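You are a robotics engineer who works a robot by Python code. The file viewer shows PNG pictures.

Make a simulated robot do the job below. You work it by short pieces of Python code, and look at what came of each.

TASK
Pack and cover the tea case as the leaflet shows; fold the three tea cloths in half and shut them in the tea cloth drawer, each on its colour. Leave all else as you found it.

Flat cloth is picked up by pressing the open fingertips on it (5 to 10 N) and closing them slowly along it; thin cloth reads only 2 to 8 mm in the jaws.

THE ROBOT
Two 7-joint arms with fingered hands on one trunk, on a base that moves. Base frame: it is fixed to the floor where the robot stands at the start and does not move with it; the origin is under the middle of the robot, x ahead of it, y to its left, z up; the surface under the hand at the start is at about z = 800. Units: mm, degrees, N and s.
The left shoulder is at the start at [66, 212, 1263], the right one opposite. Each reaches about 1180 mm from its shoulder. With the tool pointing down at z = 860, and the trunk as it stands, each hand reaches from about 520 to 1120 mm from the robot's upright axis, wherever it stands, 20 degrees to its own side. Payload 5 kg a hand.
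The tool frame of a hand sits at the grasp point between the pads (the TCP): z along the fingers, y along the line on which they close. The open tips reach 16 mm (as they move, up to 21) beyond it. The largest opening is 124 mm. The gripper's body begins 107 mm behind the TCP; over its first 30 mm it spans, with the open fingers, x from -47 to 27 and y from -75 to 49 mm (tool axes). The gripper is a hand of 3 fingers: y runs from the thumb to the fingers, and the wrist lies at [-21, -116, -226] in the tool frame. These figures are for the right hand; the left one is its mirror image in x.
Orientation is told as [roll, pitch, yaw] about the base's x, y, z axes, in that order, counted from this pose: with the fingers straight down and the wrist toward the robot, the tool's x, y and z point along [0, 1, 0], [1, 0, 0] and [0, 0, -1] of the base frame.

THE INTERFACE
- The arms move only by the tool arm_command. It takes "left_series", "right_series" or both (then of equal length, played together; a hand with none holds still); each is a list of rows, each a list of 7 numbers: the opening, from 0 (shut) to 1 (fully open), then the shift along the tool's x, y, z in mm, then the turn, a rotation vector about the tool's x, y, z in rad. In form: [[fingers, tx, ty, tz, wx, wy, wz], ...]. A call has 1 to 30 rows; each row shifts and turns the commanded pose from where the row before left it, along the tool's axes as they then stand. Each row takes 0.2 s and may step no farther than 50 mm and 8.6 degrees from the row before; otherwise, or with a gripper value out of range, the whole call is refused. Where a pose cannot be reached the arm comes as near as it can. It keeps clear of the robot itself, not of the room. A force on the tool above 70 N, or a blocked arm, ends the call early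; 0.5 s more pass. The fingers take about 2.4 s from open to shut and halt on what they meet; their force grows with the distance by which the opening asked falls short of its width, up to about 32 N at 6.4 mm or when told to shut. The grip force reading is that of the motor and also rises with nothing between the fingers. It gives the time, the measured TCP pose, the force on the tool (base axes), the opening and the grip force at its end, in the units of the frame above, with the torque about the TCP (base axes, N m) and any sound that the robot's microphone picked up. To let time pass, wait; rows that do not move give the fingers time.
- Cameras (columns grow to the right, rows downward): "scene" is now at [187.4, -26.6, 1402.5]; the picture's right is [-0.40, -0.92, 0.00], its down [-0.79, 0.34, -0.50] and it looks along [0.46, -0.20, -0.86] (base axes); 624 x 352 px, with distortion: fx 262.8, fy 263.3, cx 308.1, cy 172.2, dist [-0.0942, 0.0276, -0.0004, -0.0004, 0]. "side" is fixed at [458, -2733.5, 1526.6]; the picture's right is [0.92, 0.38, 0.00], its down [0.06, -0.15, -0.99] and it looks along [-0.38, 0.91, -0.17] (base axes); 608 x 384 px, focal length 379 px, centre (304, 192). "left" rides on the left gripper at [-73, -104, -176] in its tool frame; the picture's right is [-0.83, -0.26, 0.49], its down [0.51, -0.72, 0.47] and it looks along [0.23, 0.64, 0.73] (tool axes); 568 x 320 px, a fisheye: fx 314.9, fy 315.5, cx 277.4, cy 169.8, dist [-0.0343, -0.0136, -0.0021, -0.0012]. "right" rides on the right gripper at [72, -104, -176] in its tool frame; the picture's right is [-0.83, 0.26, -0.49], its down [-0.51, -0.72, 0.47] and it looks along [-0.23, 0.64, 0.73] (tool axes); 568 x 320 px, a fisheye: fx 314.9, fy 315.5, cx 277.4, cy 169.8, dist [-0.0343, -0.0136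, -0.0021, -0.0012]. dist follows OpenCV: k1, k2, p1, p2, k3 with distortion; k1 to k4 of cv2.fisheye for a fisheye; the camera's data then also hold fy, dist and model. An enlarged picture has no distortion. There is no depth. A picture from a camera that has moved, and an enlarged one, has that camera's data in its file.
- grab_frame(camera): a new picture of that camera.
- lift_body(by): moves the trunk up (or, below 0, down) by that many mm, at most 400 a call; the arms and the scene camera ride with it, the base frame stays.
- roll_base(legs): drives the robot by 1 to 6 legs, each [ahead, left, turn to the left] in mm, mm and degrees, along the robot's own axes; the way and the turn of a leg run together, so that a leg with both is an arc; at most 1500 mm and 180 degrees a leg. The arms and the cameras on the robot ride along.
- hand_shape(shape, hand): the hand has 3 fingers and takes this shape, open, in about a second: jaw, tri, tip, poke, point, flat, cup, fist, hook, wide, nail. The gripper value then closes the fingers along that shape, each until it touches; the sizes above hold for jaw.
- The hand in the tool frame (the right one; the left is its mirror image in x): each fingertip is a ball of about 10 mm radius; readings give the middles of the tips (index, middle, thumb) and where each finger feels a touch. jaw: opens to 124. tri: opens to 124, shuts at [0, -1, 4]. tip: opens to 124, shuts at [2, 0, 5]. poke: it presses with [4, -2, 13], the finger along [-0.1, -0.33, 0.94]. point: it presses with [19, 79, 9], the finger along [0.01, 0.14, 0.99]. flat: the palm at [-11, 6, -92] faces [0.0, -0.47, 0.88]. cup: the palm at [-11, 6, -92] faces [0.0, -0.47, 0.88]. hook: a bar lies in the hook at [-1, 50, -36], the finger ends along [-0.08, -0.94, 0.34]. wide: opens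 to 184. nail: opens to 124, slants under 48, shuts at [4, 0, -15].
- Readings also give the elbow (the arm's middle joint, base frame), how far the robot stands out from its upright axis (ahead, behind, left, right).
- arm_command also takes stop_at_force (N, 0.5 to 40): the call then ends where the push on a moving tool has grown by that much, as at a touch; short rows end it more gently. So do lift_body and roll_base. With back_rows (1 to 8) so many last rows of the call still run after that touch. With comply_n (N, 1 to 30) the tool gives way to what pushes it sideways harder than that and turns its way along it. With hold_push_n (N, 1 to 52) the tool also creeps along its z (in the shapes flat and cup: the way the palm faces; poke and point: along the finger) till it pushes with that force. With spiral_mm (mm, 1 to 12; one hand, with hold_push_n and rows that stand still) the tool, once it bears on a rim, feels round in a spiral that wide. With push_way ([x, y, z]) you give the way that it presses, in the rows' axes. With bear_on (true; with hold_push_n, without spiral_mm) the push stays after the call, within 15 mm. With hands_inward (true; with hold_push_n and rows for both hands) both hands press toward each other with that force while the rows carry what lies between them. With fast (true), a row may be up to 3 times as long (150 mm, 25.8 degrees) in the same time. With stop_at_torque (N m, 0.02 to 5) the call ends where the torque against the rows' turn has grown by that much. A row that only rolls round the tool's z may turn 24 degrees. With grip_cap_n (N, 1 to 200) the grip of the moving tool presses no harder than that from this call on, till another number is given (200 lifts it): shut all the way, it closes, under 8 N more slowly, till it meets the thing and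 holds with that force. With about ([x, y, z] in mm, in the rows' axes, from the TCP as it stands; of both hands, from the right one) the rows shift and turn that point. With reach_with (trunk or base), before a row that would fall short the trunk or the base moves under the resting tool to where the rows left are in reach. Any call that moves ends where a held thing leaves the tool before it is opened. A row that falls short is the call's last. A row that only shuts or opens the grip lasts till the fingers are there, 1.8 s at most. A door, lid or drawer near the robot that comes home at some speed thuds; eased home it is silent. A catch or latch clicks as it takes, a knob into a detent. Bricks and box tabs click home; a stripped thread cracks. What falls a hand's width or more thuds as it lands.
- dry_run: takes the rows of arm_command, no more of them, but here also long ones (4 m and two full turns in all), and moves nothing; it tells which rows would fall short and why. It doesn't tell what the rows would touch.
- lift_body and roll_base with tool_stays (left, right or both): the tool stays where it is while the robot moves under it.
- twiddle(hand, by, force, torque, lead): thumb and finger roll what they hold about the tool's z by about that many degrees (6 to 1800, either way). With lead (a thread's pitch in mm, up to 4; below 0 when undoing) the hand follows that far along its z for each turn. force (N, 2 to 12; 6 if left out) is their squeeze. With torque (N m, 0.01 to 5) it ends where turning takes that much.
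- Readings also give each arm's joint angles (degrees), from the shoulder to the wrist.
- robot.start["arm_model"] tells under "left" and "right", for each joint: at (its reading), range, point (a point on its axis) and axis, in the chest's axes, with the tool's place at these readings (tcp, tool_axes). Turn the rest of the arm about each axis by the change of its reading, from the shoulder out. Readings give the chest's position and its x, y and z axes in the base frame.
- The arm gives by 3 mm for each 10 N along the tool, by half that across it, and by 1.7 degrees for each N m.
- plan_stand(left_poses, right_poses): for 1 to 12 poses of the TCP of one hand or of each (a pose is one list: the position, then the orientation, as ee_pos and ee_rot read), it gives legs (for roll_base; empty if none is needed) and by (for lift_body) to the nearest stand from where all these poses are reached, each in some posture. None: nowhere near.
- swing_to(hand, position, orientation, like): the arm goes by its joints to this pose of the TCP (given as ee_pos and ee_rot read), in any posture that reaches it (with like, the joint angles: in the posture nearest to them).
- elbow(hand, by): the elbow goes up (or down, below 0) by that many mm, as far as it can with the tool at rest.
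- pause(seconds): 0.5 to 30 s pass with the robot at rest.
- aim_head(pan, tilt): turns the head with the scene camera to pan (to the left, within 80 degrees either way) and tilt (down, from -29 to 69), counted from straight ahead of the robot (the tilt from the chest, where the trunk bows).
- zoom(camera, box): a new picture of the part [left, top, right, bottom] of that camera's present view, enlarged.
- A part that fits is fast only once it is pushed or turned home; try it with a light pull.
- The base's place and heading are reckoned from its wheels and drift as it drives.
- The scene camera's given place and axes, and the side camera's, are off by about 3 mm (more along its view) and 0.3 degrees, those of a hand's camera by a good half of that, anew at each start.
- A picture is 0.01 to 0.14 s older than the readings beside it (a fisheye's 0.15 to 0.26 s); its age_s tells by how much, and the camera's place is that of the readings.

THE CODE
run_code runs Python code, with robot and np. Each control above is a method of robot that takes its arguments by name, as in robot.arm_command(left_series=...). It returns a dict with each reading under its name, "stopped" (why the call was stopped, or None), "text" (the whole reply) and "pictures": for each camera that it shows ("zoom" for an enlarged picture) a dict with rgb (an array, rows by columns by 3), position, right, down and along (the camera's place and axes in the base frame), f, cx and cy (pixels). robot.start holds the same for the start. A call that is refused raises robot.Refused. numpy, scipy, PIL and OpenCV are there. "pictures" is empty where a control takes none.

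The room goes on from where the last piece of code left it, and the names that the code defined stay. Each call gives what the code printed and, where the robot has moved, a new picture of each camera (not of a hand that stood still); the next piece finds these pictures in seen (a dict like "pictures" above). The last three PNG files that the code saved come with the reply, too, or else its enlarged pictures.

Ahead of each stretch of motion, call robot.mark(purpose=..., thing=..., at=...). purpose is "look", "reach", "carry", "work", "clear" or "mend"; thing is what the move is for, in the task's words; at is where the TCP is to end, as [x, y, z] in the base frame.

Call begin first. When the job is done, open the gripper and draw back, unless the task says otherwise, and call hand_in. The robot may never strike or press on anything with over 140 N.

Request:
begin()

```text
The code runs in /workdir/runs/start0.
t: 0.0
left_ee_pos: [798.9, 62.1, 857.2]
left_ee_rot: [0.0, 0.0, 0.0]
left_contact_force: [-0.2, 0.1, -0.5]
left_ft_torque: [0.02, 0.0, -0.02]
left_width: 123.6
left_grip_force: 0.0
left_shape: jaw
left_fingertips: [[-7.8, 70.8, 3.9], [16.5, 71.1, 4.7], [1.0, -72.7, 1.5]]
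left_joint angles: [63.6, 20.3, -39.2, 98.6, 16.6, -86.8, 39.7]
left_elbow: [373.4, 355.2, 923.4]
right_ee_pos: [624.4, -550.5, 912.0]
right_ee_rot: [0.0, -0.1, 0.1]
right_contact_force: [-0.6, 0.8, -0.2]
right_ft_torque: [0.03, 0.02, 0.0]
right_width: 123.7
right_grip_force: 0.0
right_shape: jaw
right_fingertips: [[8.8, 71.5, 4.7], [-16.3, 72.1, 5.5], [0.2, -72.5, 1.5]]
right_joint angles: [12.8, 93.7, -6.4, 110.5, 66.1, -38.0, 33.8]
right_elbow: [107.2, -688.1, 1284.3]
trunk travel left (down, up): [-456.0, 108.0]
robot x, y, heading: [-1.3, 1.0, 0.1]
stands out: [894.0, 260.0, 447.0, 766.0]
chest position: [48.8, -0.3, 1271.4]
chest axes: [[0.9057, 0.0, -0.424], [0.0, 1.0, 0.0], [0.424, 0.0, 0.9057]]
head pan, tilt: [-23.5, 59.8]
at 0 s; pictures: scene, right, left, side
```

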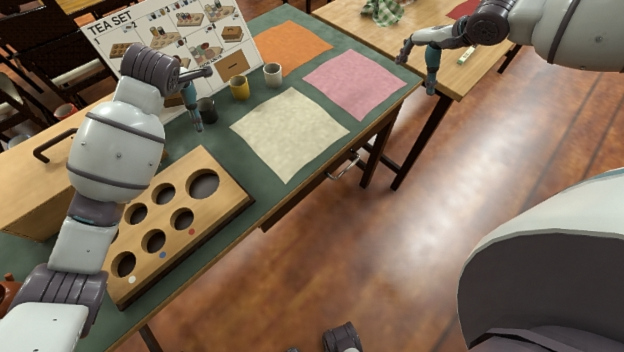

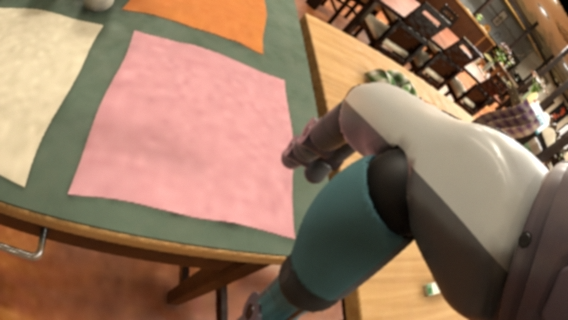

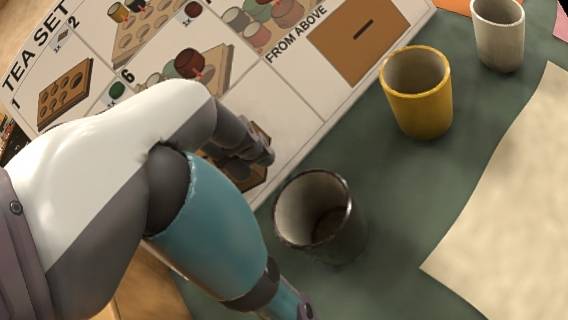

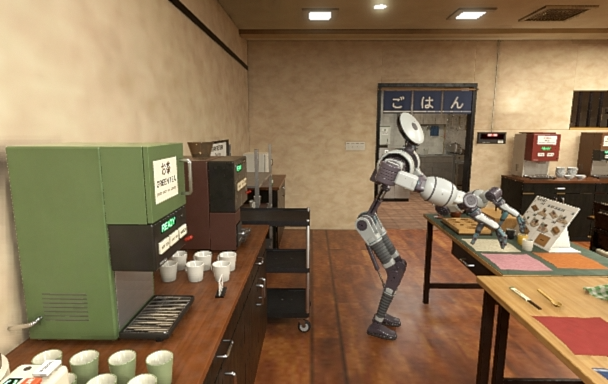

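```python
import json
from PIL import Image
print(robot.start.keys())
print(robot.start['arm_model'])
def save(p,name,scale=1):
    im=Image.fromarray(np.asarray(p['rgb']).astype(np.uint8))
    if scale!=1: im=im.resize((int(im.width*scale),int(im.height*scale)),Image.LANCZOS)
    im.save(name)
r=robot.zoom(camera='scene',box=[80,0,270,120])
print(r['text']); 
print({k:(v if k!='rgb' else v.shape) for k,v in r['pictures']['zoom'].items()})
save(r['pictures']['zoom'],'z1.png')
r=robot.zoom(camera='left',box=[0,0,440,240])
save(r['pictures']['zoom'],'z2.png')
r=robot.zoom(camera='side',box=[410,170,608,300])
save(r['pictures']['zoom'],'z3.png')
```

```text
dict_keys(['stopped', 'text', 't', 'left_ee_pos', 'left_ee_rot', 'left_contact_force', 'left_ft_torque', 'left_width', 'left_grip_force', 'left_shape', 'left_fingertips', 'left_joint angles', 'left_elbow', 'right_ee_pos', 'right_ee_rot', 'right_contact_force', 'right_ft_torque', 'right_width', 'right_grip_force', 'right_shape', 'right_fingertips', 'right_joint angles', 'right_elbow', 'trunk travel left (down, up)', 'robot x, y, heading', 'stands out', 'chest position', 'chest axes', 'head pan, tilt', 'pictures', 'arm_model'])
{'left': {'at': [63.64, 20.28, -39.2, 98.58, 16.61, -86.82, 39.73], 'range': [[-66.0, 170.0], [-23.0, 147.0], [-147.0, 147.0], [2.0, 144.0], [-164.0, 164.0], [-115.0, 115.0], [-172.0, 172.0]], 'point': [[20.0, 127.9, 0.0], [20.0, 211.7, 0.0], [140.6, 261.5, -59.8], [441.5, 356.3, -177.8], [532.0, 275.3, -97.2], [654.8, 83.7, 98.8], [703.4, 83.7, 73.0]], 'axis': [[0.0, -1.0, 0.0], [0.444, 0.0, 0.896], [-0.8405, -0.3467, 0.4164], [-0.0399, -0.7269, -0.6856], [-0.409, 0.6379, -0.6525], [-0.2988, -0.7693, -0.5648], [-0.8836, -0.0006, 0.4682]], 'slides': [False, False, False, False, False, False, False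], 'tcp': [855.3, 62.5, -56.4], 'tool_axes': [[-0.0006, 1.0, 0.0001], [0.9057, 0.0005, 0.4239], [0.4239, 0.0003, -0.9057]]}, 'right': {'at': [12.79, 93.67, -6.37, 110.53, 66.09, -38.02, 33.82], 'range': [[-66.0, 170.0], [-23.0, 147.0], [-147.0, 147.0], [2.0, 144.0], [-164.0, 164.0], [-115.0, 115.0], [-172.0, 172.0]], 'point': [[20.0, -128.0, 0.0], [20.0, -211.7, 0.0], [18.0, -355.0, 8.9], [48.9, -689.4, 33.9], [193.1, -674.5, 49.1], [474.1, -571.4, 74.0], [522.7, -571.4, 48.2]], 'axis': [[0.0, -1.0, 0.0], [-0.9752, 0.0, -0.2213], [-0.0142, -0.998, 0.0624], [-0.1113, 0.0636, 0.9917], [0.9355, 0.3434, 0.083], [0.2614, -0.8308, 0.4913], [0.8834, 0.0007, -0.4686]], 'slides': [False, False, False, False, False, False, False], 'tcp': [674.4, -549.9, -81.2], 'tool_axes': [[-0.0006, 1.0, 0.0005], [0.9059, 0.0003, 0.4235], [0.4235, 0.0007, -0.9059]]}}
2.62 times; it has an f, cx and cy of its own
{'position': array([ 187.4,  -26.6, 1402.5]), 'right': array([-0.3982, -0.9173,  0.    ]), 'down': array([-0.7927,  0.344 , -0.5033]), 'along': array([ 0.4617, -0.2004, -0.8641]), 'f': 689.0, 'cx': 685.5, 'cy': 487.4, 'age_s': 0.114, 'rgb': (350, 624, 3)}
at 0 s; pictures: z1.png, z2.png, z3.png
```

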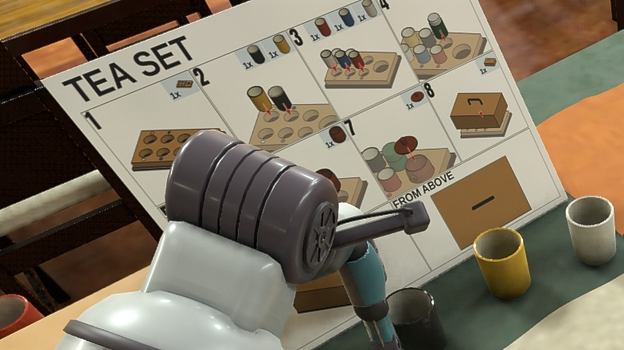

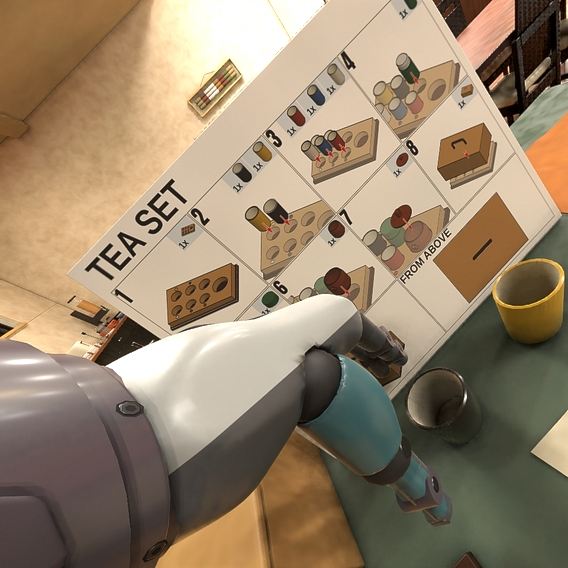

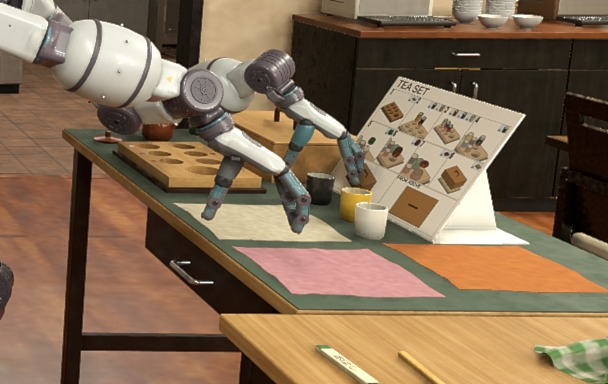

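```python
def Z(cam,box,name,scale=1):
    r=robot.zoom(camera=cam,box=box); p=r['pictures']['zoom']; save(p,name,scale); return p
p=Z('scene',[125,0,205,45],'z1.png',1.6)
p=Z('scene',[175,0,255,45],'z2.png',1.6)
p=Z('scene',[170,25,260,80],'z3.png',1.6)
```

```text
at 0 s; pictures: z1.png, z2.png, z3.png
```

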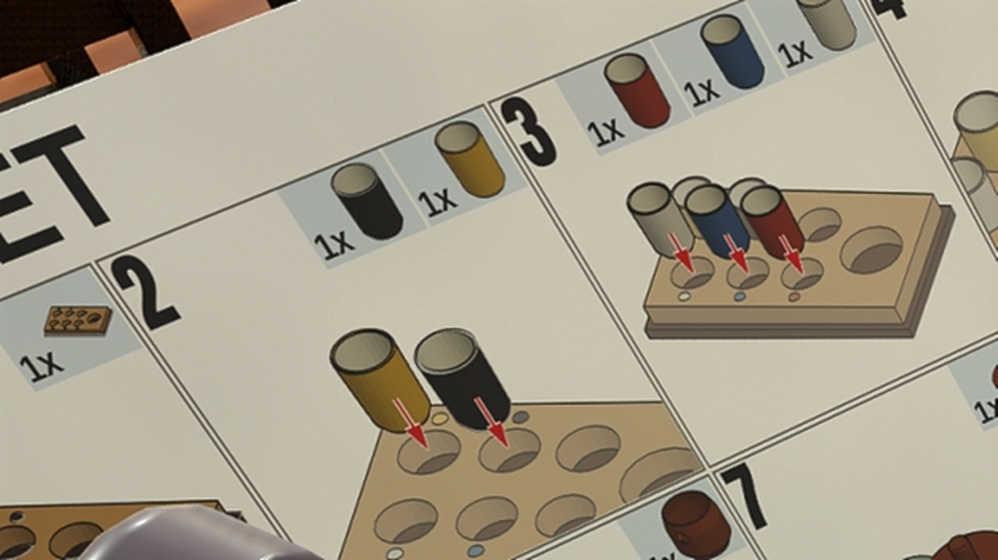

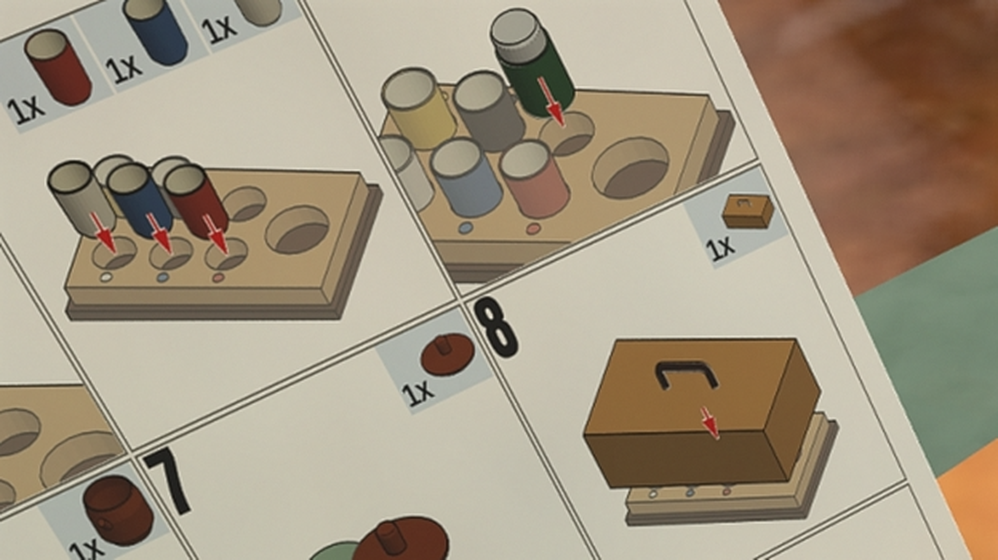

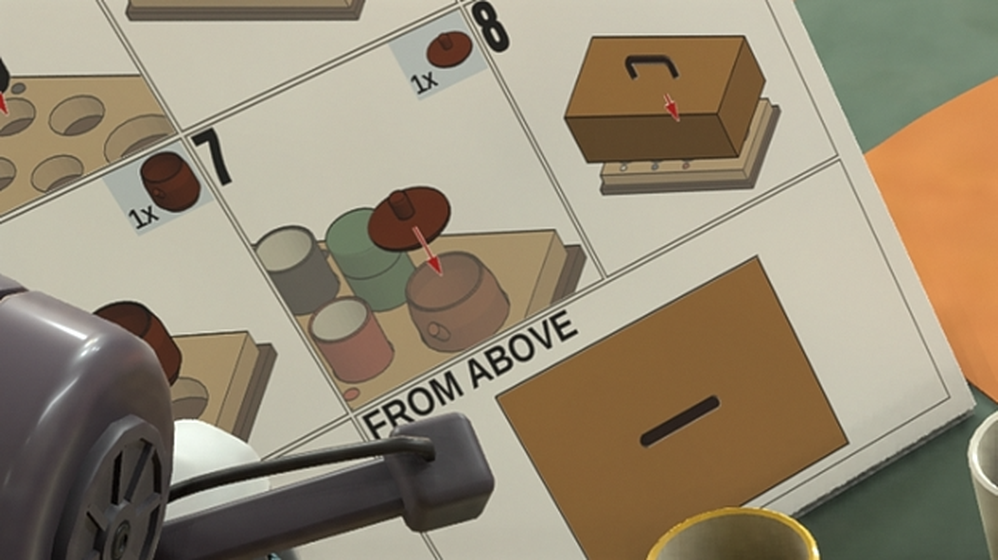

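```python
p=Z('side',[515,190,590,255],'z1.png',1.8)
p=Z('left',[20,0,240,120],'z2.png',1.6)
p=Z('left',[140,0,360,120],'z3.png',1.6)
```

```text
at 0 s; pictures: z1.png, z2.png, z3.png
```

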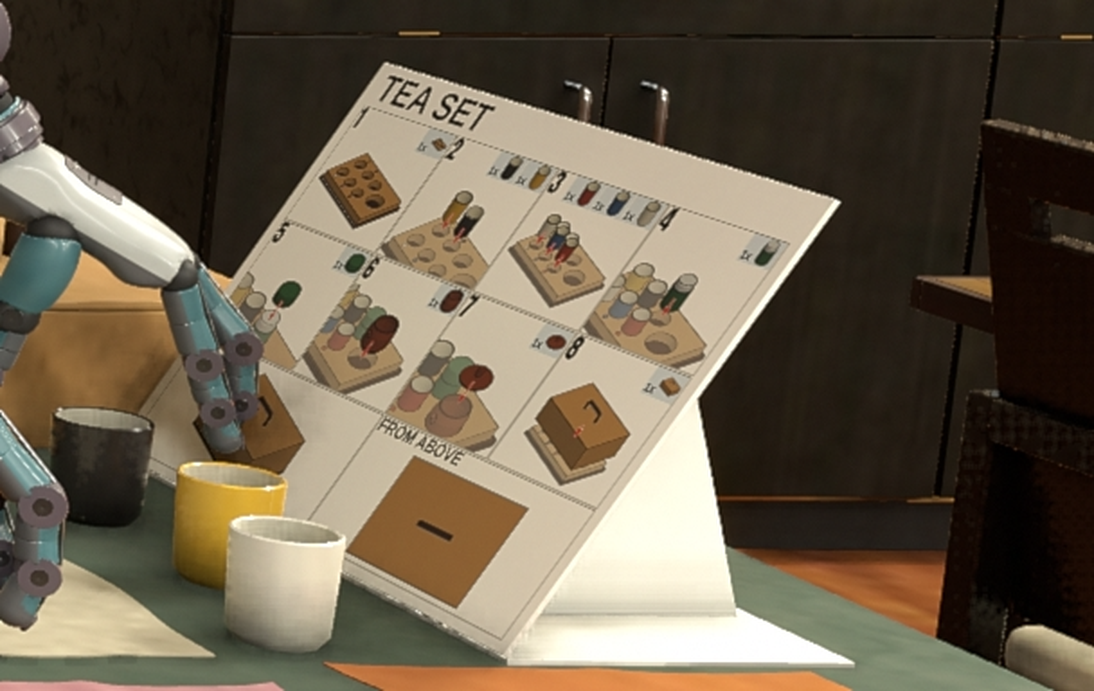

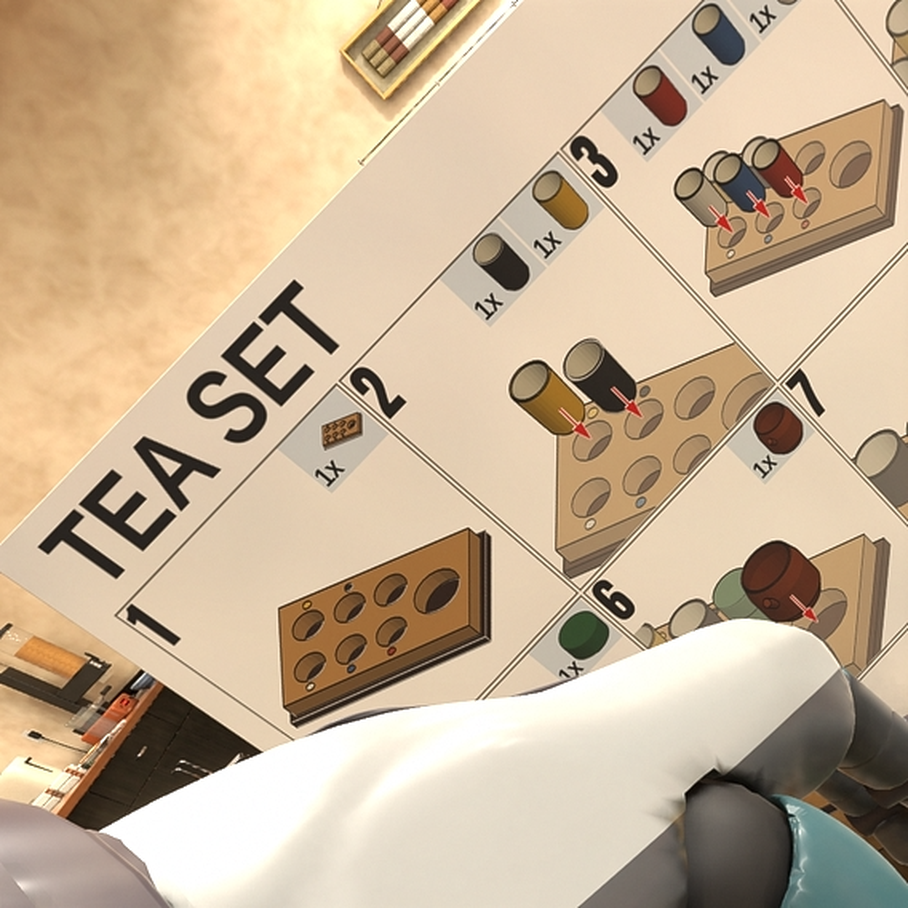

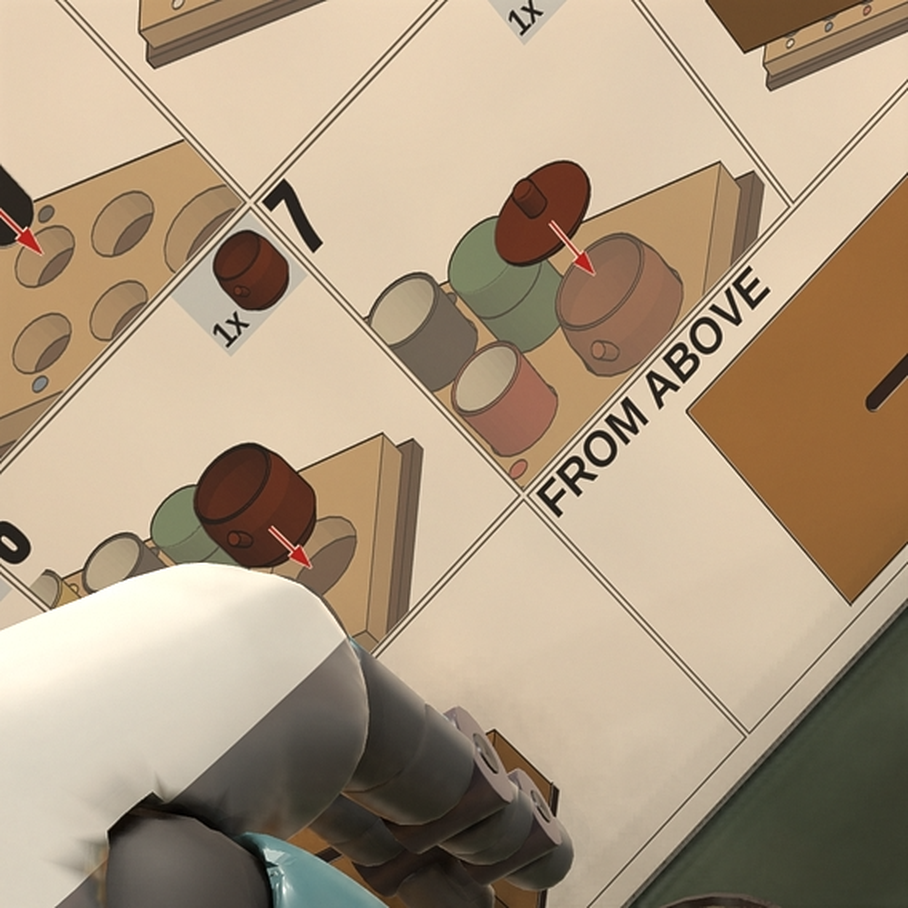

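```python
robot.mark(purpose='look',thing='tea set parts on the table',at=[798.9,62.1,857.2])
r=robot.aim_head(pan=25,tilt=45)
print(r['text'])
```

```text
t: 1.6
left_ee_pos: [798.9, 62.1, 857.2]
left_ee_rot: [0.0, 0.0, 0.0]
left_contact_force: [0.0, -0.5, -0.2]
left_ft_torque: [0.0, -0.01, 0.0]
left_width: 123.6
left_grip_force: 0.1
left_shape: jaw
left_fingertips: [[-7.8, 70.8, 3.9], [16.5, 71.1, 4.7], [1.0, -72.7, 1.5]]
left_joint angles: [63.6, 20.3, -39.2, 98.6, 16.6, -86.8, 39.7]
left_elbow: [373.4, 355.2, 923.4]
right_ee_pos: [624.4, -550.5, 912.0]
right_ee_rot: [0.0, -0.1, 0.1]
right_contact_force: [-0.2, 0.2, 0.0]
right_ft_torque: [-0.05, -0.02, 0.01]
right_width: 123.6
right_grip_force: 0.0
right_shape: jaw
right_fingertips: [[8.8, 71.5, 4.7], [-16.3, 72.1, 5.5], [0.2, -72.5, 1.5]]
right_joint angles: [12.8, 93.7, -6.4, 110.5, 66.1, -38.0, 33.8]
right_elbow: [107.2, -688.1, 1284.3]
trunk travel left (down, up): [-456.0, 108.0]
robot x, y, heading: [-1.3, 1.0, 0.1]
stands out: [894.0, 260.0, 447.0, 766.0]
chest position: [48.8, -0.3, 1271.4]
chest axes: [[0.9057, 0.0, -0.424], [0.0, 1.0, 0.0], [0.424, 0.0, 0.9057]]
head pan, tilt: [25.1, 44.9]
at 2 s; pictures: scene, side
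```

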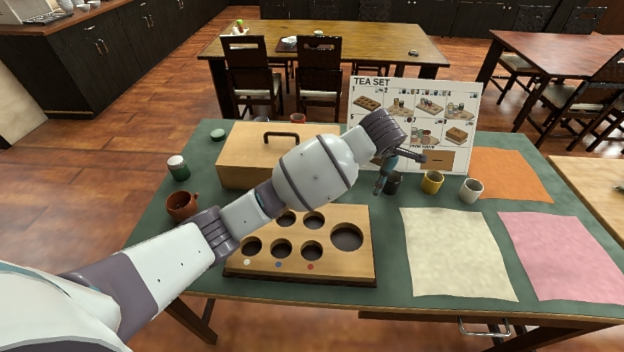

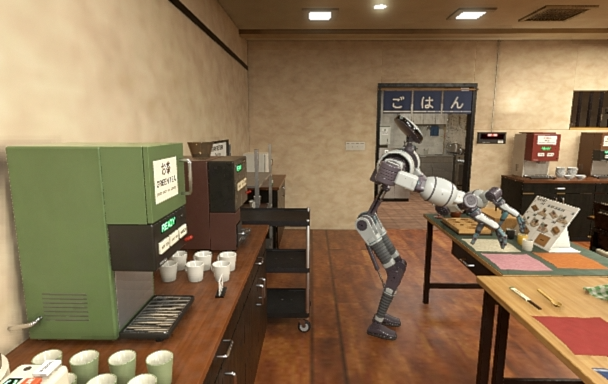

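```python
S0=seen['scene']
print({k:(v if k!='rgb' else v.shape) for k,v in S0.items()})
save(S0,'s0.png',2)
pA=Z('scene',[140,105,330,230],'z1.png',1.6)
pB=Z('scene',[200,190,400,300],'z2.png',1.6)
```

```text
{'position': array([ 199.7,   34.5, 1421.9]), 'right': array([ 0.4237, -0.9058,  0.    ]), 'down': array([-0.6394, -0.2991, -0.7083]), 'along': array([ 0.6416,  0.3001, -0.7059]), 'f': 262.8, 'cx': 308.1, 'cy': 172.2, 'fy': 263.3, 'dist': array([-0.0942,  0.0276, -0.0004, -0.0004,  0.    ]), 'model': 'radial', 'age_s': 0.108, 'rgb': (352, 624, 3)}
at 2 s; pictures: s0.png, z1.png, z2.png
```

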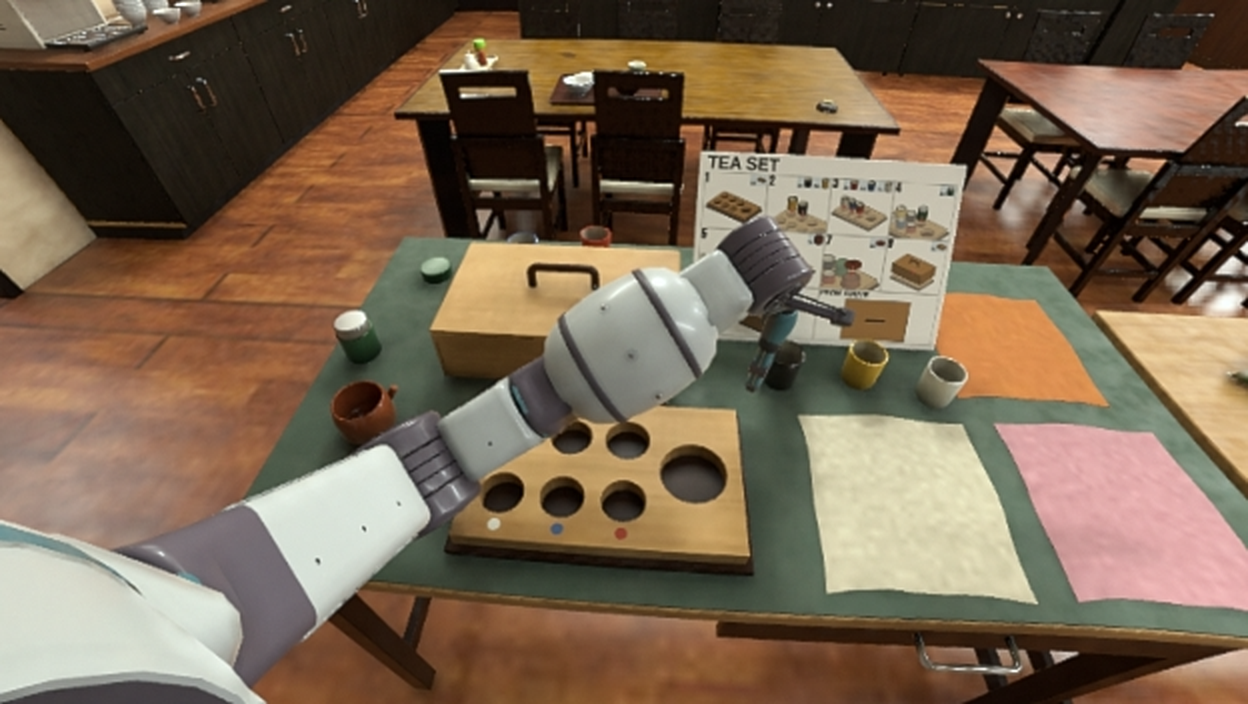

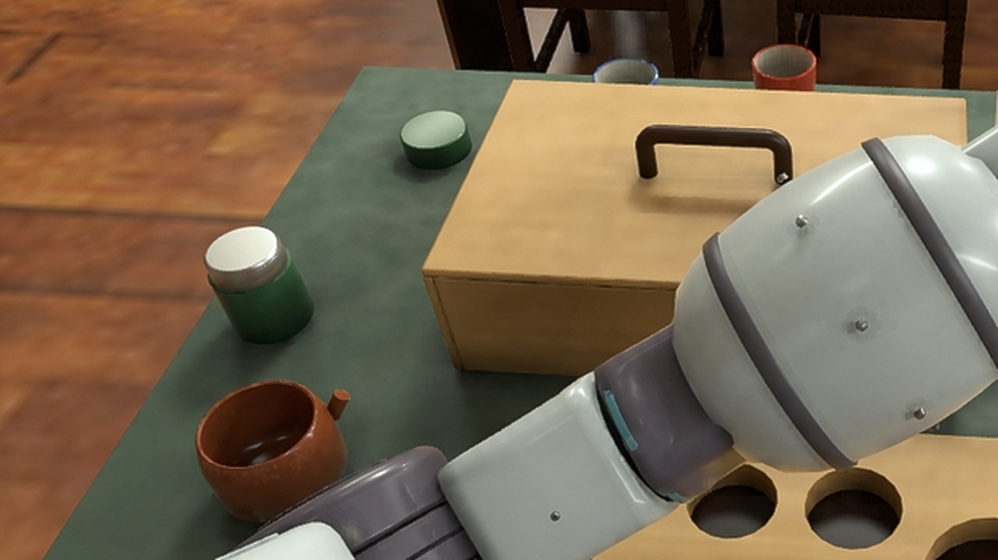

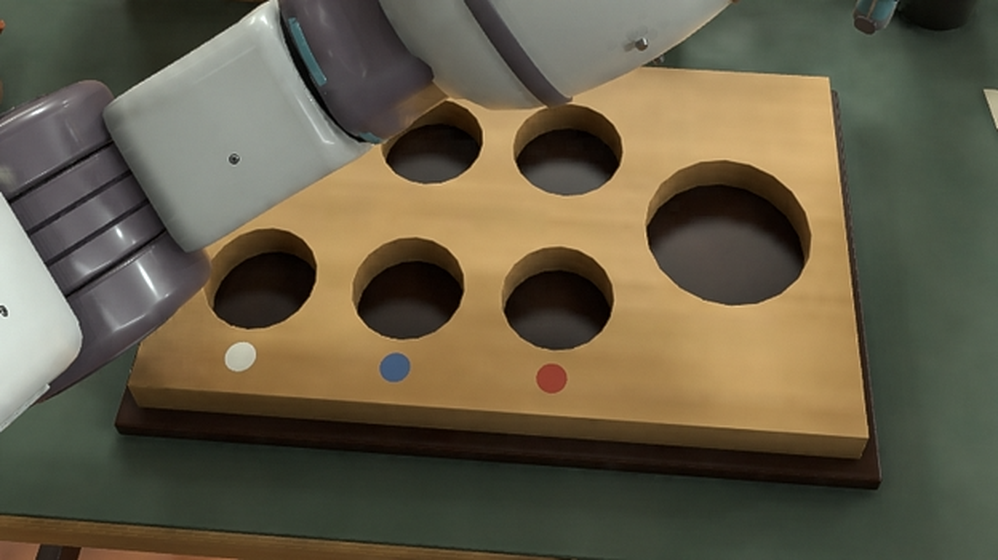

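```python
import cv2
from scipy.spatial.transform import Rotation as Rot
np.set_printoptions(precision=1,suppress=True,linewidth=160)
def camR(p): return np.stack([np.array(p['right'],float),np.array(p['down'],float),np.array(p['along'],float)],1)
def camK(p): return np.array([[p['f'],0,p['cx']],[0,p.get('fy',p['f']),p['cy']],[0,0,1.]])
def ray(p,u,v):
    K=camK(p); pt=np.array([[[u,v]]],float)
    if 'dist' in p and p['dist'] is not None:
        d=np.array(p['dist'],float)
        if len(d)==4: n=cv2.fisheye.undistortPoints(pt,K,d)[0,0]
        else: n=cv2.undistortPointsIter(pt,K,d,None,None,(3,100,1e-9))[0,0] if hasattr(cv2,'undistortPointsIter') else cv2.undistortPoints(pt,K,d)[0,0]
    else: n=np.array([(u-K[0,2])/K[0,0],(v-K[1,2])/K[1,1]])
    d=camR(p)@np.array([n[0],n[1],1.]); return np.array(p['position'],float),d/np.linalg.norm(d)
def hit(p,u,v,z):
    o,d=ray(p,u,v); return o+d*(z-o[2])/d[2]
def proj(p,X):
    X=np.atleast_2d(np.array(X,float)); c=(X-np.array(p['position'],float))@camR(p); K=camK(p)
    if 'dist' in p and p['dist'] is not None:
        d=np.array(p['dist'],float)
        if len(d)==4: uv=cv2.fisheye.projectPoints(c[None],np.zeros(3),np.zeros(3),K,d)[0][0]
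        else: uv=cv2.projectPoints(c,np.zeros(3),np.zeros(3),K,d)[0][:,0]
    else: uv=np.stack([K[0,0]*c[:,0]/c[:,2]+K[0,2],K[1,1]*c[:,1]/c[:,2]+K[1,2]],1)
    return uv
def tri(*obs):
    A=np.zeros((3,3));b=np.zeros(3);rs=[]
    for p,u,v in obs:
        o,d=ray(p,u,v);M=np.eye(3)-np.outer(d,d);A+=M;b+=M@o;rs.append((o,M))
    X=np.linalg.solve(A,b); return X,[round(float(np.linalg.norm(M@(X-o))),1) for o,M in rs]
S_=robot.start['pictures']['scene']; SD=robot.start['pictures']['side']
print({k:(v if k!='rgb' else v.shape) for k,v in SD.items()})
for n,(u,v) in dict(BL=(404,238),BR=(1047,267),front1=(380,583),front2=(1240,634),left=(250,490),crFL=(826,591),crFR=(1037,603),crBL=(799,416),crBR=(963,423),pkBL=(995,424),pkBR=(1153,433),pkFL=(1079,602),orFR=(1108,405),orBR=(1037,298)).items():
    print(n,hit(S0,u/2-.25,v/2-.25,800))
print(tri((S0,826/2,591/2),(S_,287,183)),tri((S0,1037/2,603/2),(S_,349.5,131)),tri((S0,799/2,416/2),(S_,229.5,127)))
```

```text
{'position': array([  458. , -2733.5,  1526.6]), 'right': array([0.9, 0.4, 0. ]), 'down': array([ 0.1, -0.2, -1. ]), 'along': array([-0.4,  0.9, -0.2]), 'f': 379.2, 'cx': 304.0, 'cy': 192.0, 'age_s': 0.089, 'rgb': (384, 608, 3)}
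BL [865.7 851.7 800. ]
BR [1359.7 -425.3  800. ]
front1 [285.8 383.6 800. ]
front2 [ 643.7 -541.7  800. ]
left [299.6 633.  800. ]
crFL [500.2 -95.  800. ]
crFR [ 585.2 -331.7  800. ]
crBL [744.3 -11.4 800. ]
crBR [ 835.4 -246.5  800. ]
pkBL [ 854.3 -293.7  800. ]
pkBR [ 940.1 -527.9  800. ]
pkFL [ 606.8 -379.4  800. ]
orFR [ 974.8 -472.   800. ]
orBR [1230.7 -391.6  800. ]
(array([ 535.9, -111.3,  729.8]), [2.1, 2.1]) (array([ 577.2, -324.5,  815. ]), [1.6, 1.6]) (array([747.7, -12.9, 796.5]), [0.8, 0.8])
at 2 s; pictures: none, as the robot has not moved
```

```python
TH=np.radians(21.15)
def Rz(a): return np.array([[np.cos(a),-np.sin(a),0],[np.sin(a),np.cos(a),0],[0,0,1]])
RT=Rz(TH)
def T(b): return np.array(b,float)@RT     # base -> table
def B(t): return np.array(t,float)@RT.T   # table -> base
pC=Z('scene',[370,155,500,215],'z1.png',1.6)
pD=Z('scene',[340,280,624,352],'z2.png',1.6)
pE=Z('side',[415,195,535,310],'z3.png',1.8)
```

```text
at 2 s; pictures: z1.png, z2.png, z3.png
```

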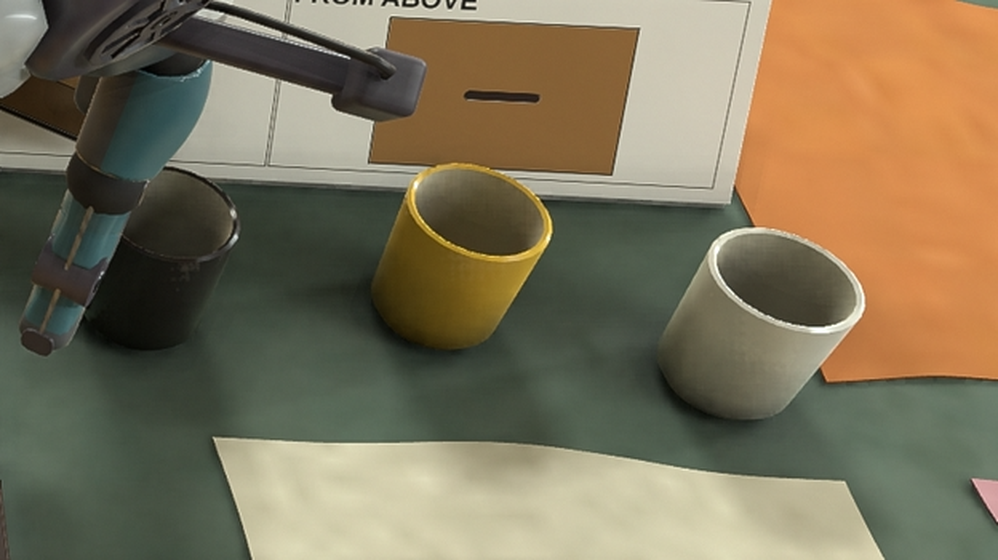

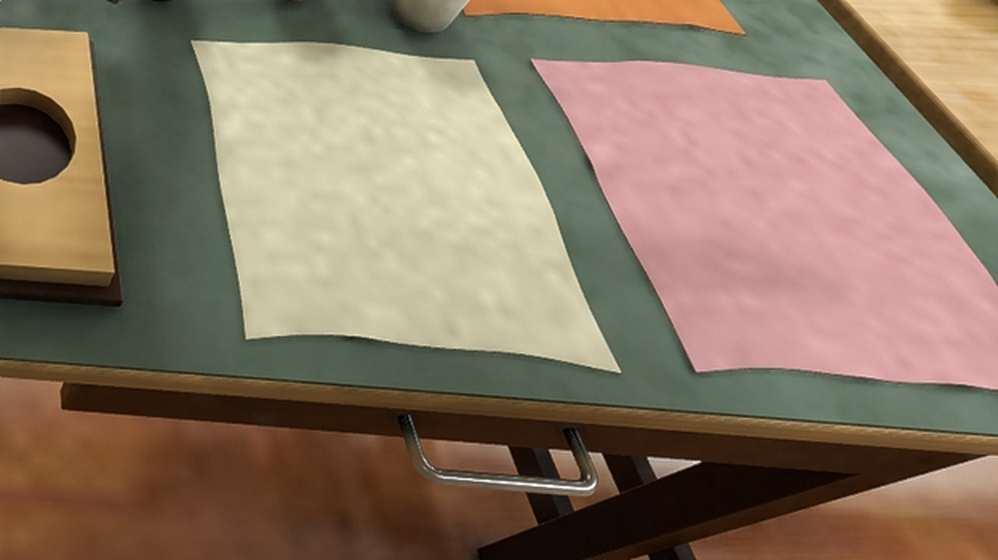

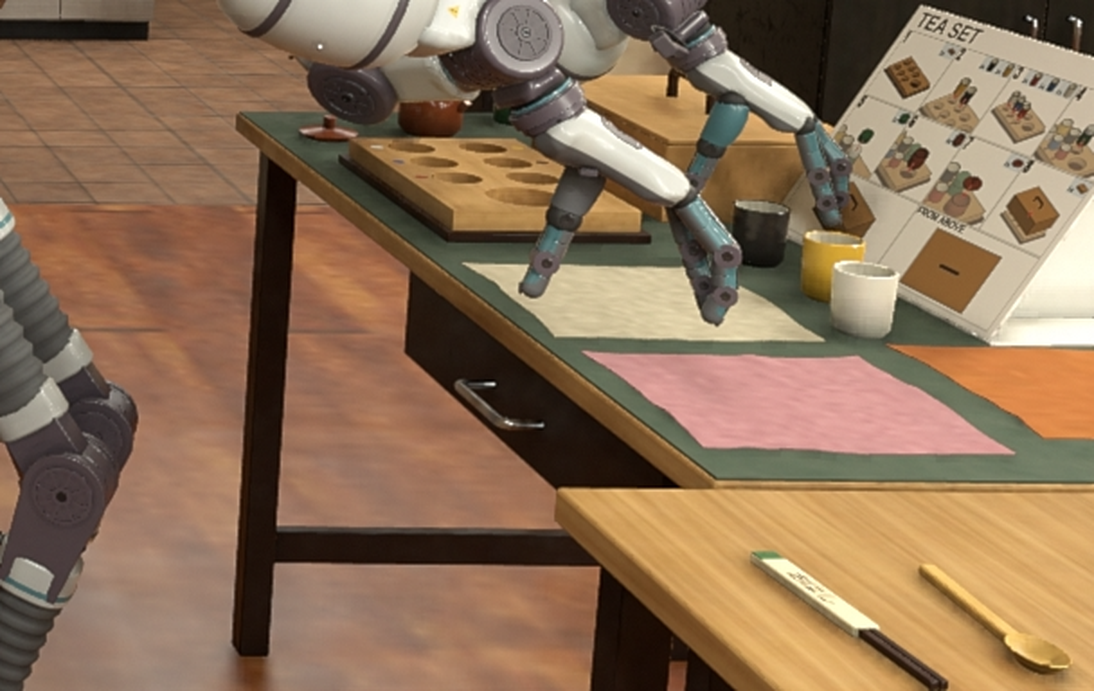

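```python
def o(p,u,v,s): return (p,(u+.5)/s-.5,(v+.5)/s-.5)
def tr(n,*obs):
    X,e=tri(*obs); print(n,'T',T(X),e); return T(X)
tr('cream FL',o(pD,246,339,1.6),o(pE,463,263,1.8))
tr('cream BR',o(pD,475,60,1.6),o(pE,826,341,1.8))
tr('pink FL',o(pD,696,372,1.6),o(pE,583,351,1.8))
tr('pink BL',o(pD,531,59,1.6),o(pE,859,356,1.8))
tr('pink BR',o(pD,827,80,1.6),o(pE,1015,453,1.8))
tr('orange FL',o(pC,827,382,1.6),o(pE,888,345,1.8))
tr('tray top FR',o(pB,868,437,1.6),o(pE,453,206,1.8))
tr('tray top BR',o(pB,829,77,1.6),o(pE,641,210,1.8))
tr('tray top FL',o(pB,128,386,1.6),o(pE,350,139,1.8))
tr('base bottom FR',o(pB,879,489,1.6),o(pE,447,242,1.8))
tr('yellow rim c',o(pC,479,211,1.6),o(pE,835,235,1.8))
tr('white rim c',o(pC,786,280,1.6),o(pE,865,268,1.8))
tr('handle L root',o(pD,404,417,1.6),o(pE,494,384,1.8))
tr('handle R root',o(pD,570,430,1.6),o(pE,542,426,1.8))
tr('handle L corner',o(pD,428,474,1.6),o(pE,459,385,1.8))
tr('handle R corner',o(pD,590,489,1.6),o(pE,502,425,1.8))
tr('drawer BL',o(pD,62,408,1.6),o(pE,405,351,1.8))
tr('leaflet BR',o(pC,730,205,1.6),o(pE,989,341,1.8))
tr('cover FL top',o(pA,423,269,1.6),o(pE,585,103,1.8))
```

```text
cream FL T [ 424.3 -267.1  805.1] [3.2, 3.2]
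cream BR T [ 680.3 -524.8  804.6] [2.6, 2.6]
pink FL T [ 424.7 -566.2  805.5] [2.0, 2.0]
pink BL T [ 684.6 -574.5  805.8] [2.1, 2.1]
pink BR T [ 680.1 -823.9  804.4] [2.1, 2.1]
orange FL T [ 732.7 -537.8  804.8] [1.8, 1.8]
tray top FR T [ 447.3 -171.6  844.4] [3.9, 3.9]
tray top BR T [ 657.3 -173.7  842.1] [3.2, 3.2]
tray top FL T [448.2 174.8 839.5] [5.7, 5.7]
base bottom FR T [ 439.4 -182.8  805.2] [4.3, 4.3]
yellow rim c T [ 759.1 -379.9  870.9] [0.8, 0.8]
white rim c T [ 729.5 -491.1  868.9] [1.5, 1.5]
handle L root T [ 409.6 -406.2  715. ] [3.0, 3.0]
handle R root T [ 409.5 -526.5  714.1] [2.9, 2.9]
handle L corner T [ 372.5 -410.   715. ] [3.7, 3.7]
handle R corner T [ 371.9 -522.7  713.3] [3.2, 3.2]
drawer BL T [ 410.2 -158.1  666.8] [4.7, 4.7]
leaflet BR T [ 832.9 -533.   808.3] [2.0, 2.0]
cover FL top T [788.3 298.  855.7] [6.9, 6.9]
at 2 s; pictures: none, as the robot has not moved
```

```python
from scipy.optimize import least_squares
AM=robot.start['arm_model']
R0=np.array([[0,1,0],[1,0,0],[0,0,-1.]]).T
def rpy2R(rpy): return Rot.from_euler('xyz',rpy,degrees=True).as_matrix()@R0
def R2rpy(R): return Rot.from_matrix(R@R0.T).as_euler('xyz',degrees=True)
def fk(side,q,full=False):
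    m=AM[side]; R=np.eye(3); t=np.zeros(3); pts=[]; axs=[]
    for i in range(7):
        p=np.array(m['point'][i]); a=np.array(m['axis'][i]); a=a/np.linalg.norm(a)
        pts.append(R@p+t); axs.append(R@a)
        Ri=Rot.from_rotvec(a*np.radians(q[i]-m['at'][i])).as_matrix()
        t=R@(p-Ri@p)+t; R=R@Ri
    P=R@np.array(m['tcp'])+t; A=R@np.array(m['tool_axes']).T
    return (P,A,np.array(pts),np.array(axs)) if full else (P,A)
for s in ['left','right']:
    P,A,pts,axs=fk(s,[0]*7,True); print(s,P,A.T.round(2).tolist()); print(pts, axs.round(2).tolist())
st=robot.start
C=np.array(st['chest axes']).T; c=np.array(st['chest position'])
for s in ['left','right']:
    P,A,pts,axs=fk(s,st[s+'_joint angles'],True); print(C@P+c, (pts@C.T+c))
def fitcirc(p,uvs,z,s=1.6):
    P=np.array([T(hit(*o(p,u,v,s),z)) for u,v in uvs])[:,:2]
    f=least_squares(lambda x:np.linalg.norm(P-x[:2],axis=1)-x[2],[*P.mean(0),25])
    return f.x
for z in [836,840]:
    print(z)
    print('white',fitcirc(pB,[(206,290),(272,228),(317,268),(252,328)],z))
    print('blue',fitcirc(pB,[(352,290),(412,237),(465,285),(405,339)],z))
    print('red',fitcirc(pB,[(502,298),(558,246),(614,298),(558,350)],z))
    print('black',fitcirc(pB,[(383,150),(483,135),(430,184),(450,101)],z))
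    print('caddy',fitcirc(pB,[(513,150),(568,104),(623,150),(568,195)],z))
    print('pot',fitcirc(pB,[(646,228),(722,160),(812,238),(735,305)],z))
    print([T(hit(*o(pB,u,v,1.6),z)) for u,v in [(868,437),(829,77),(128,386)]])
```

```text
left [  -23.1   190.4 -1169.9] [[0.0, 1.0, 0.0], [0.8, -0.0, -0.6], [-0.6, 0.0, -0.8]]
[[  20.   127.9    0. ]
 [  20.   211.7    0. ]
 [  20.   211.8 -143.5]
 [  55.9  211.8 -478.4]
 [  20.   211.8 -619.7]
 [  20.1  211.8 -920.1]
 [  20.1  211.7 -975.1]] [[0.0, -1.0, 0.0], [1.0, 0.0, -0.0], [-0.0, -0.0, 1.0], [0.0, -1.0, -0.0], [0.0, -0.0, 1.0], [-0.0, -1.0, -0.0], [-0.0, -0.0, 1.0]]
right [  -23.3  -190.4 -1169.8] [[0.0, 1.0, -0.0], [0.8, -0.0, -0.6], [-0.6, 0.0, -0.8]]
[[  20.  -128.     0. ]
 [  20.  -211.7    0. ]
 [  20.  -211.6 -143.6]
 [  55.9 -211.7 -478.4]
 [  20.  -211.7 -619.7]
 [  19.9 -211.7 -920.1]
 [  19.9 -211.7 -975.1]] [[0.0, -1.0, 0.0], [-1.0, 0.0, 0.0], [-0.0, 0.0, -1.0], [-0.0, -1.0, -0.0], [-0.0, -0.0, -1.0], [0.0, -1.0, 0.0], [-0.0, -0.0, -1.0]]
[799.3  62.4 857.3] [[  66.9  127.6 1262.9]
 [  66.9  211.4 1262.9]
 [ 150.7  261.2 1157.6]
 [ 373.   356.2  923. ]
 [ 489.2  275.2  957.6]
 [ 683.5   83.5 1082.9]
 [ 716.6   83.5 1038.9]]
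[ 625.2 -550.6  911.9] [[  66.9 -128.3 1262.9]
 [  66.9 -212.  1262.9]
 [  68.9 -355.3 1271.9]
 [ 107.5 -689.7 1281.6]
 [ 244.5 -674.9 1234.2]
 [ 509.6 -572.  1137.4]
 [ 542.7 -572.  1093.5]]
836
white [517.2 124.6  28.1]
blue [516.8  48.9  28.5]
red [516.5 -27.   28.4]
black [606.2  48.   28.2]
caddy [606.3 -27.3  30.3]
pot [ 561.  -114.2   43.3]
[array([ 455.2, -174.8,  836. ]), array([ 666.2, -176.2,  836. ]), array([455.8, 175.4, 836. ])]
840
white [515.  123.4  27.9]
blue [514.6  48.3  28.3]
red [514.3 -27.1  28.2]
black [603.5  47.4  28. ]
caddy [603.5 -27.3  30.1]
pot [ 558.6 -113.7   43. ]
[array([ 453.4, -173.9,  840. ]), array([ 663. , -175.3,  840. ]), array([454. , 173.9, 840. ])]
at 2 s; pictures: none, as the robot has not moved
```

```python
for z in [858,862,866]:
    print(z,'yellow',fitcirc(pC,[(407,200),(457,163),(552,228),(505,261)],z),'white',fitcirc(pC,[(709,262),(755,227),(865,300),(818,333)],z),
     'black',fitcirc(pC,[(165,166),(240,222),(195,262),(215,183),(140,250)],z),
     'blue',fitcirc(pA,[(593,77),(625,58),(659,74),(645,62)],z),'red',fitcirc(pA,[(752,61),(783,43),(817,60),(785,77)],z))
print('yellow base',fitcirc(pC,[(372,292),(395,331),(445,350),(487,337)],803),'white base',fitcirc(pC,[(658,358),(685,401),(745,420),(780,410)],803))
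print('cover bottom FL',T(hit(*o(pA,459,370,1.6),800)), T(hit(*o(pA,578,376,1.6),800)))
for z in [895,900,905,910]:
    print(z,[T(hit(*o(pA,u,v,1.6),z)) for u,v in [(423,269),(513,80),(966,98),(670,281)]],[T(hit(*o(pA,u,v,1.6),z)) for u,v in [(647,175),(783,180)]])
print('caddy base',fitcirc(pA,[(235,332),(265,343),(300,333),(314,305)],800))
for z in [870,880,890]: print(z,'caddy top',fitcirc(pA,[(205,257),(245,226),(279,244),(238,275)],z))
print('cap base',fitcirc(pA,[(405,157),(430,169),(460,161),(472,143)],800))
for z in [815,820,825]: print(z,'cap top',fitcirc(pA,[(400,133),(437,110),(467,126),(430,149)],z))
for z in [855,865,875]: print(z,'pot rim',fitcirc(pA,[(196,440),(268,380),(316,410),(245,473)],z))
for z in [850,865]: print('spout',T(hit(*o(pA,341,395,1.6),z)))
print('pot lid',T(hit(*o(pE,328,135,1.8),806)))
L_=robot.start['pictures']['left']; R_=robot.start['pictures']['right']
pF=Z('left',[250,20,560,290],'z1.png',1.6)
pG=Z('right',[40,0,340,260],'z2.png',1.6)
pH=Z('side',[440,200,490,230],'z3.png',1.6)
```

```text
858 yellow [ 773.5 -388.3   28.7] white [ 742.9 -501.5   28.8] black [ 763.7 -259.8   28.1] blue [1030.7  197.    28.8] red [1067.    59.8   28.3]
862 yellow [ 769.4 -385.8   28.5] white [ 739.  -498.2   28.6] black [ 759.7 -258.2   27.9] blue [1024.8  195.3   28.6] red [1060.9   59.1   28.1]
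866 yellow [ 765.4 -383.3   28.3] white [ 735.2 -495.    28.4] black [ 755.7 -256.7   27.7] blue [1018.9  193.6   28.4] red [1054.7   58.4   27.9]
yellow base [ 768.6 -385.6   25.1] white base [ 737.5 -497.2   24.6]
cover bottom FL [731.7 268.7 800. ] [731.8 180.4 800. ]
895 [array([738.4, 273.3, 895. ]), array([965. , 272.4, 895. ]), array([964.7, -97.6, 895. ]), array([738.2, 104.2, 895. ])] [array([849.5, 140.2, 895. ]), array([850.5,  39. , 895. ])]
900 [array([733.3, 270.4, 900. ]), array([957.7, 269.5, 900. ]), array([957.5, -97. , 900. ]), array([733.1, 102.8, 900. ])] [array([843.3, 138.5, 900. ]), array([844.3,  38.2, 900. ])]
905 [array([728.2, 267.4, 905. ]), array([950.4, 266.5, 905. ]), array([950.2, -96.5, 905. ]), array([728. , 101.5, 905. ])] [array([837.1, 136.8, 905. ]), array([838.2,  37.5, 905. ])]
910 [array([723. , 264.4, 910. ]), array([943.1, 263.5, 910. ]), array([942.9, -95.9, 910. ]), array([722.9, 100.1, 910. ])] [array([831. , 135.1, 910. ]), array([832. ,  36.7, 910. ])]
caddy base [775.9 425.9  29.2]
870 caddy top [774.9 425.1  26.2]
880 caddy top [764.5 416.7  25.7]
890 caddy top [754.1 408.3  25.3]
cap base [991.5 366.7  29.5]
815 cap top [1000.2  370.2   29.3]
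820 cap top [993.6 366.8  29.1]
825 cap top [987.  363.4  28.8]
855 pot rim [629.8 356.4  37.3]
865 pot rim [622.2 349.4  36.6]
875 pot rim [614.6 342.4  35.9]
spout [661.8 315.1 850. ]
spout [649.7 305.7 865. ]
pot lid [467.1 332.  806. ]
at 2 s; pictures: z1.png, z2.png, z3.png
```

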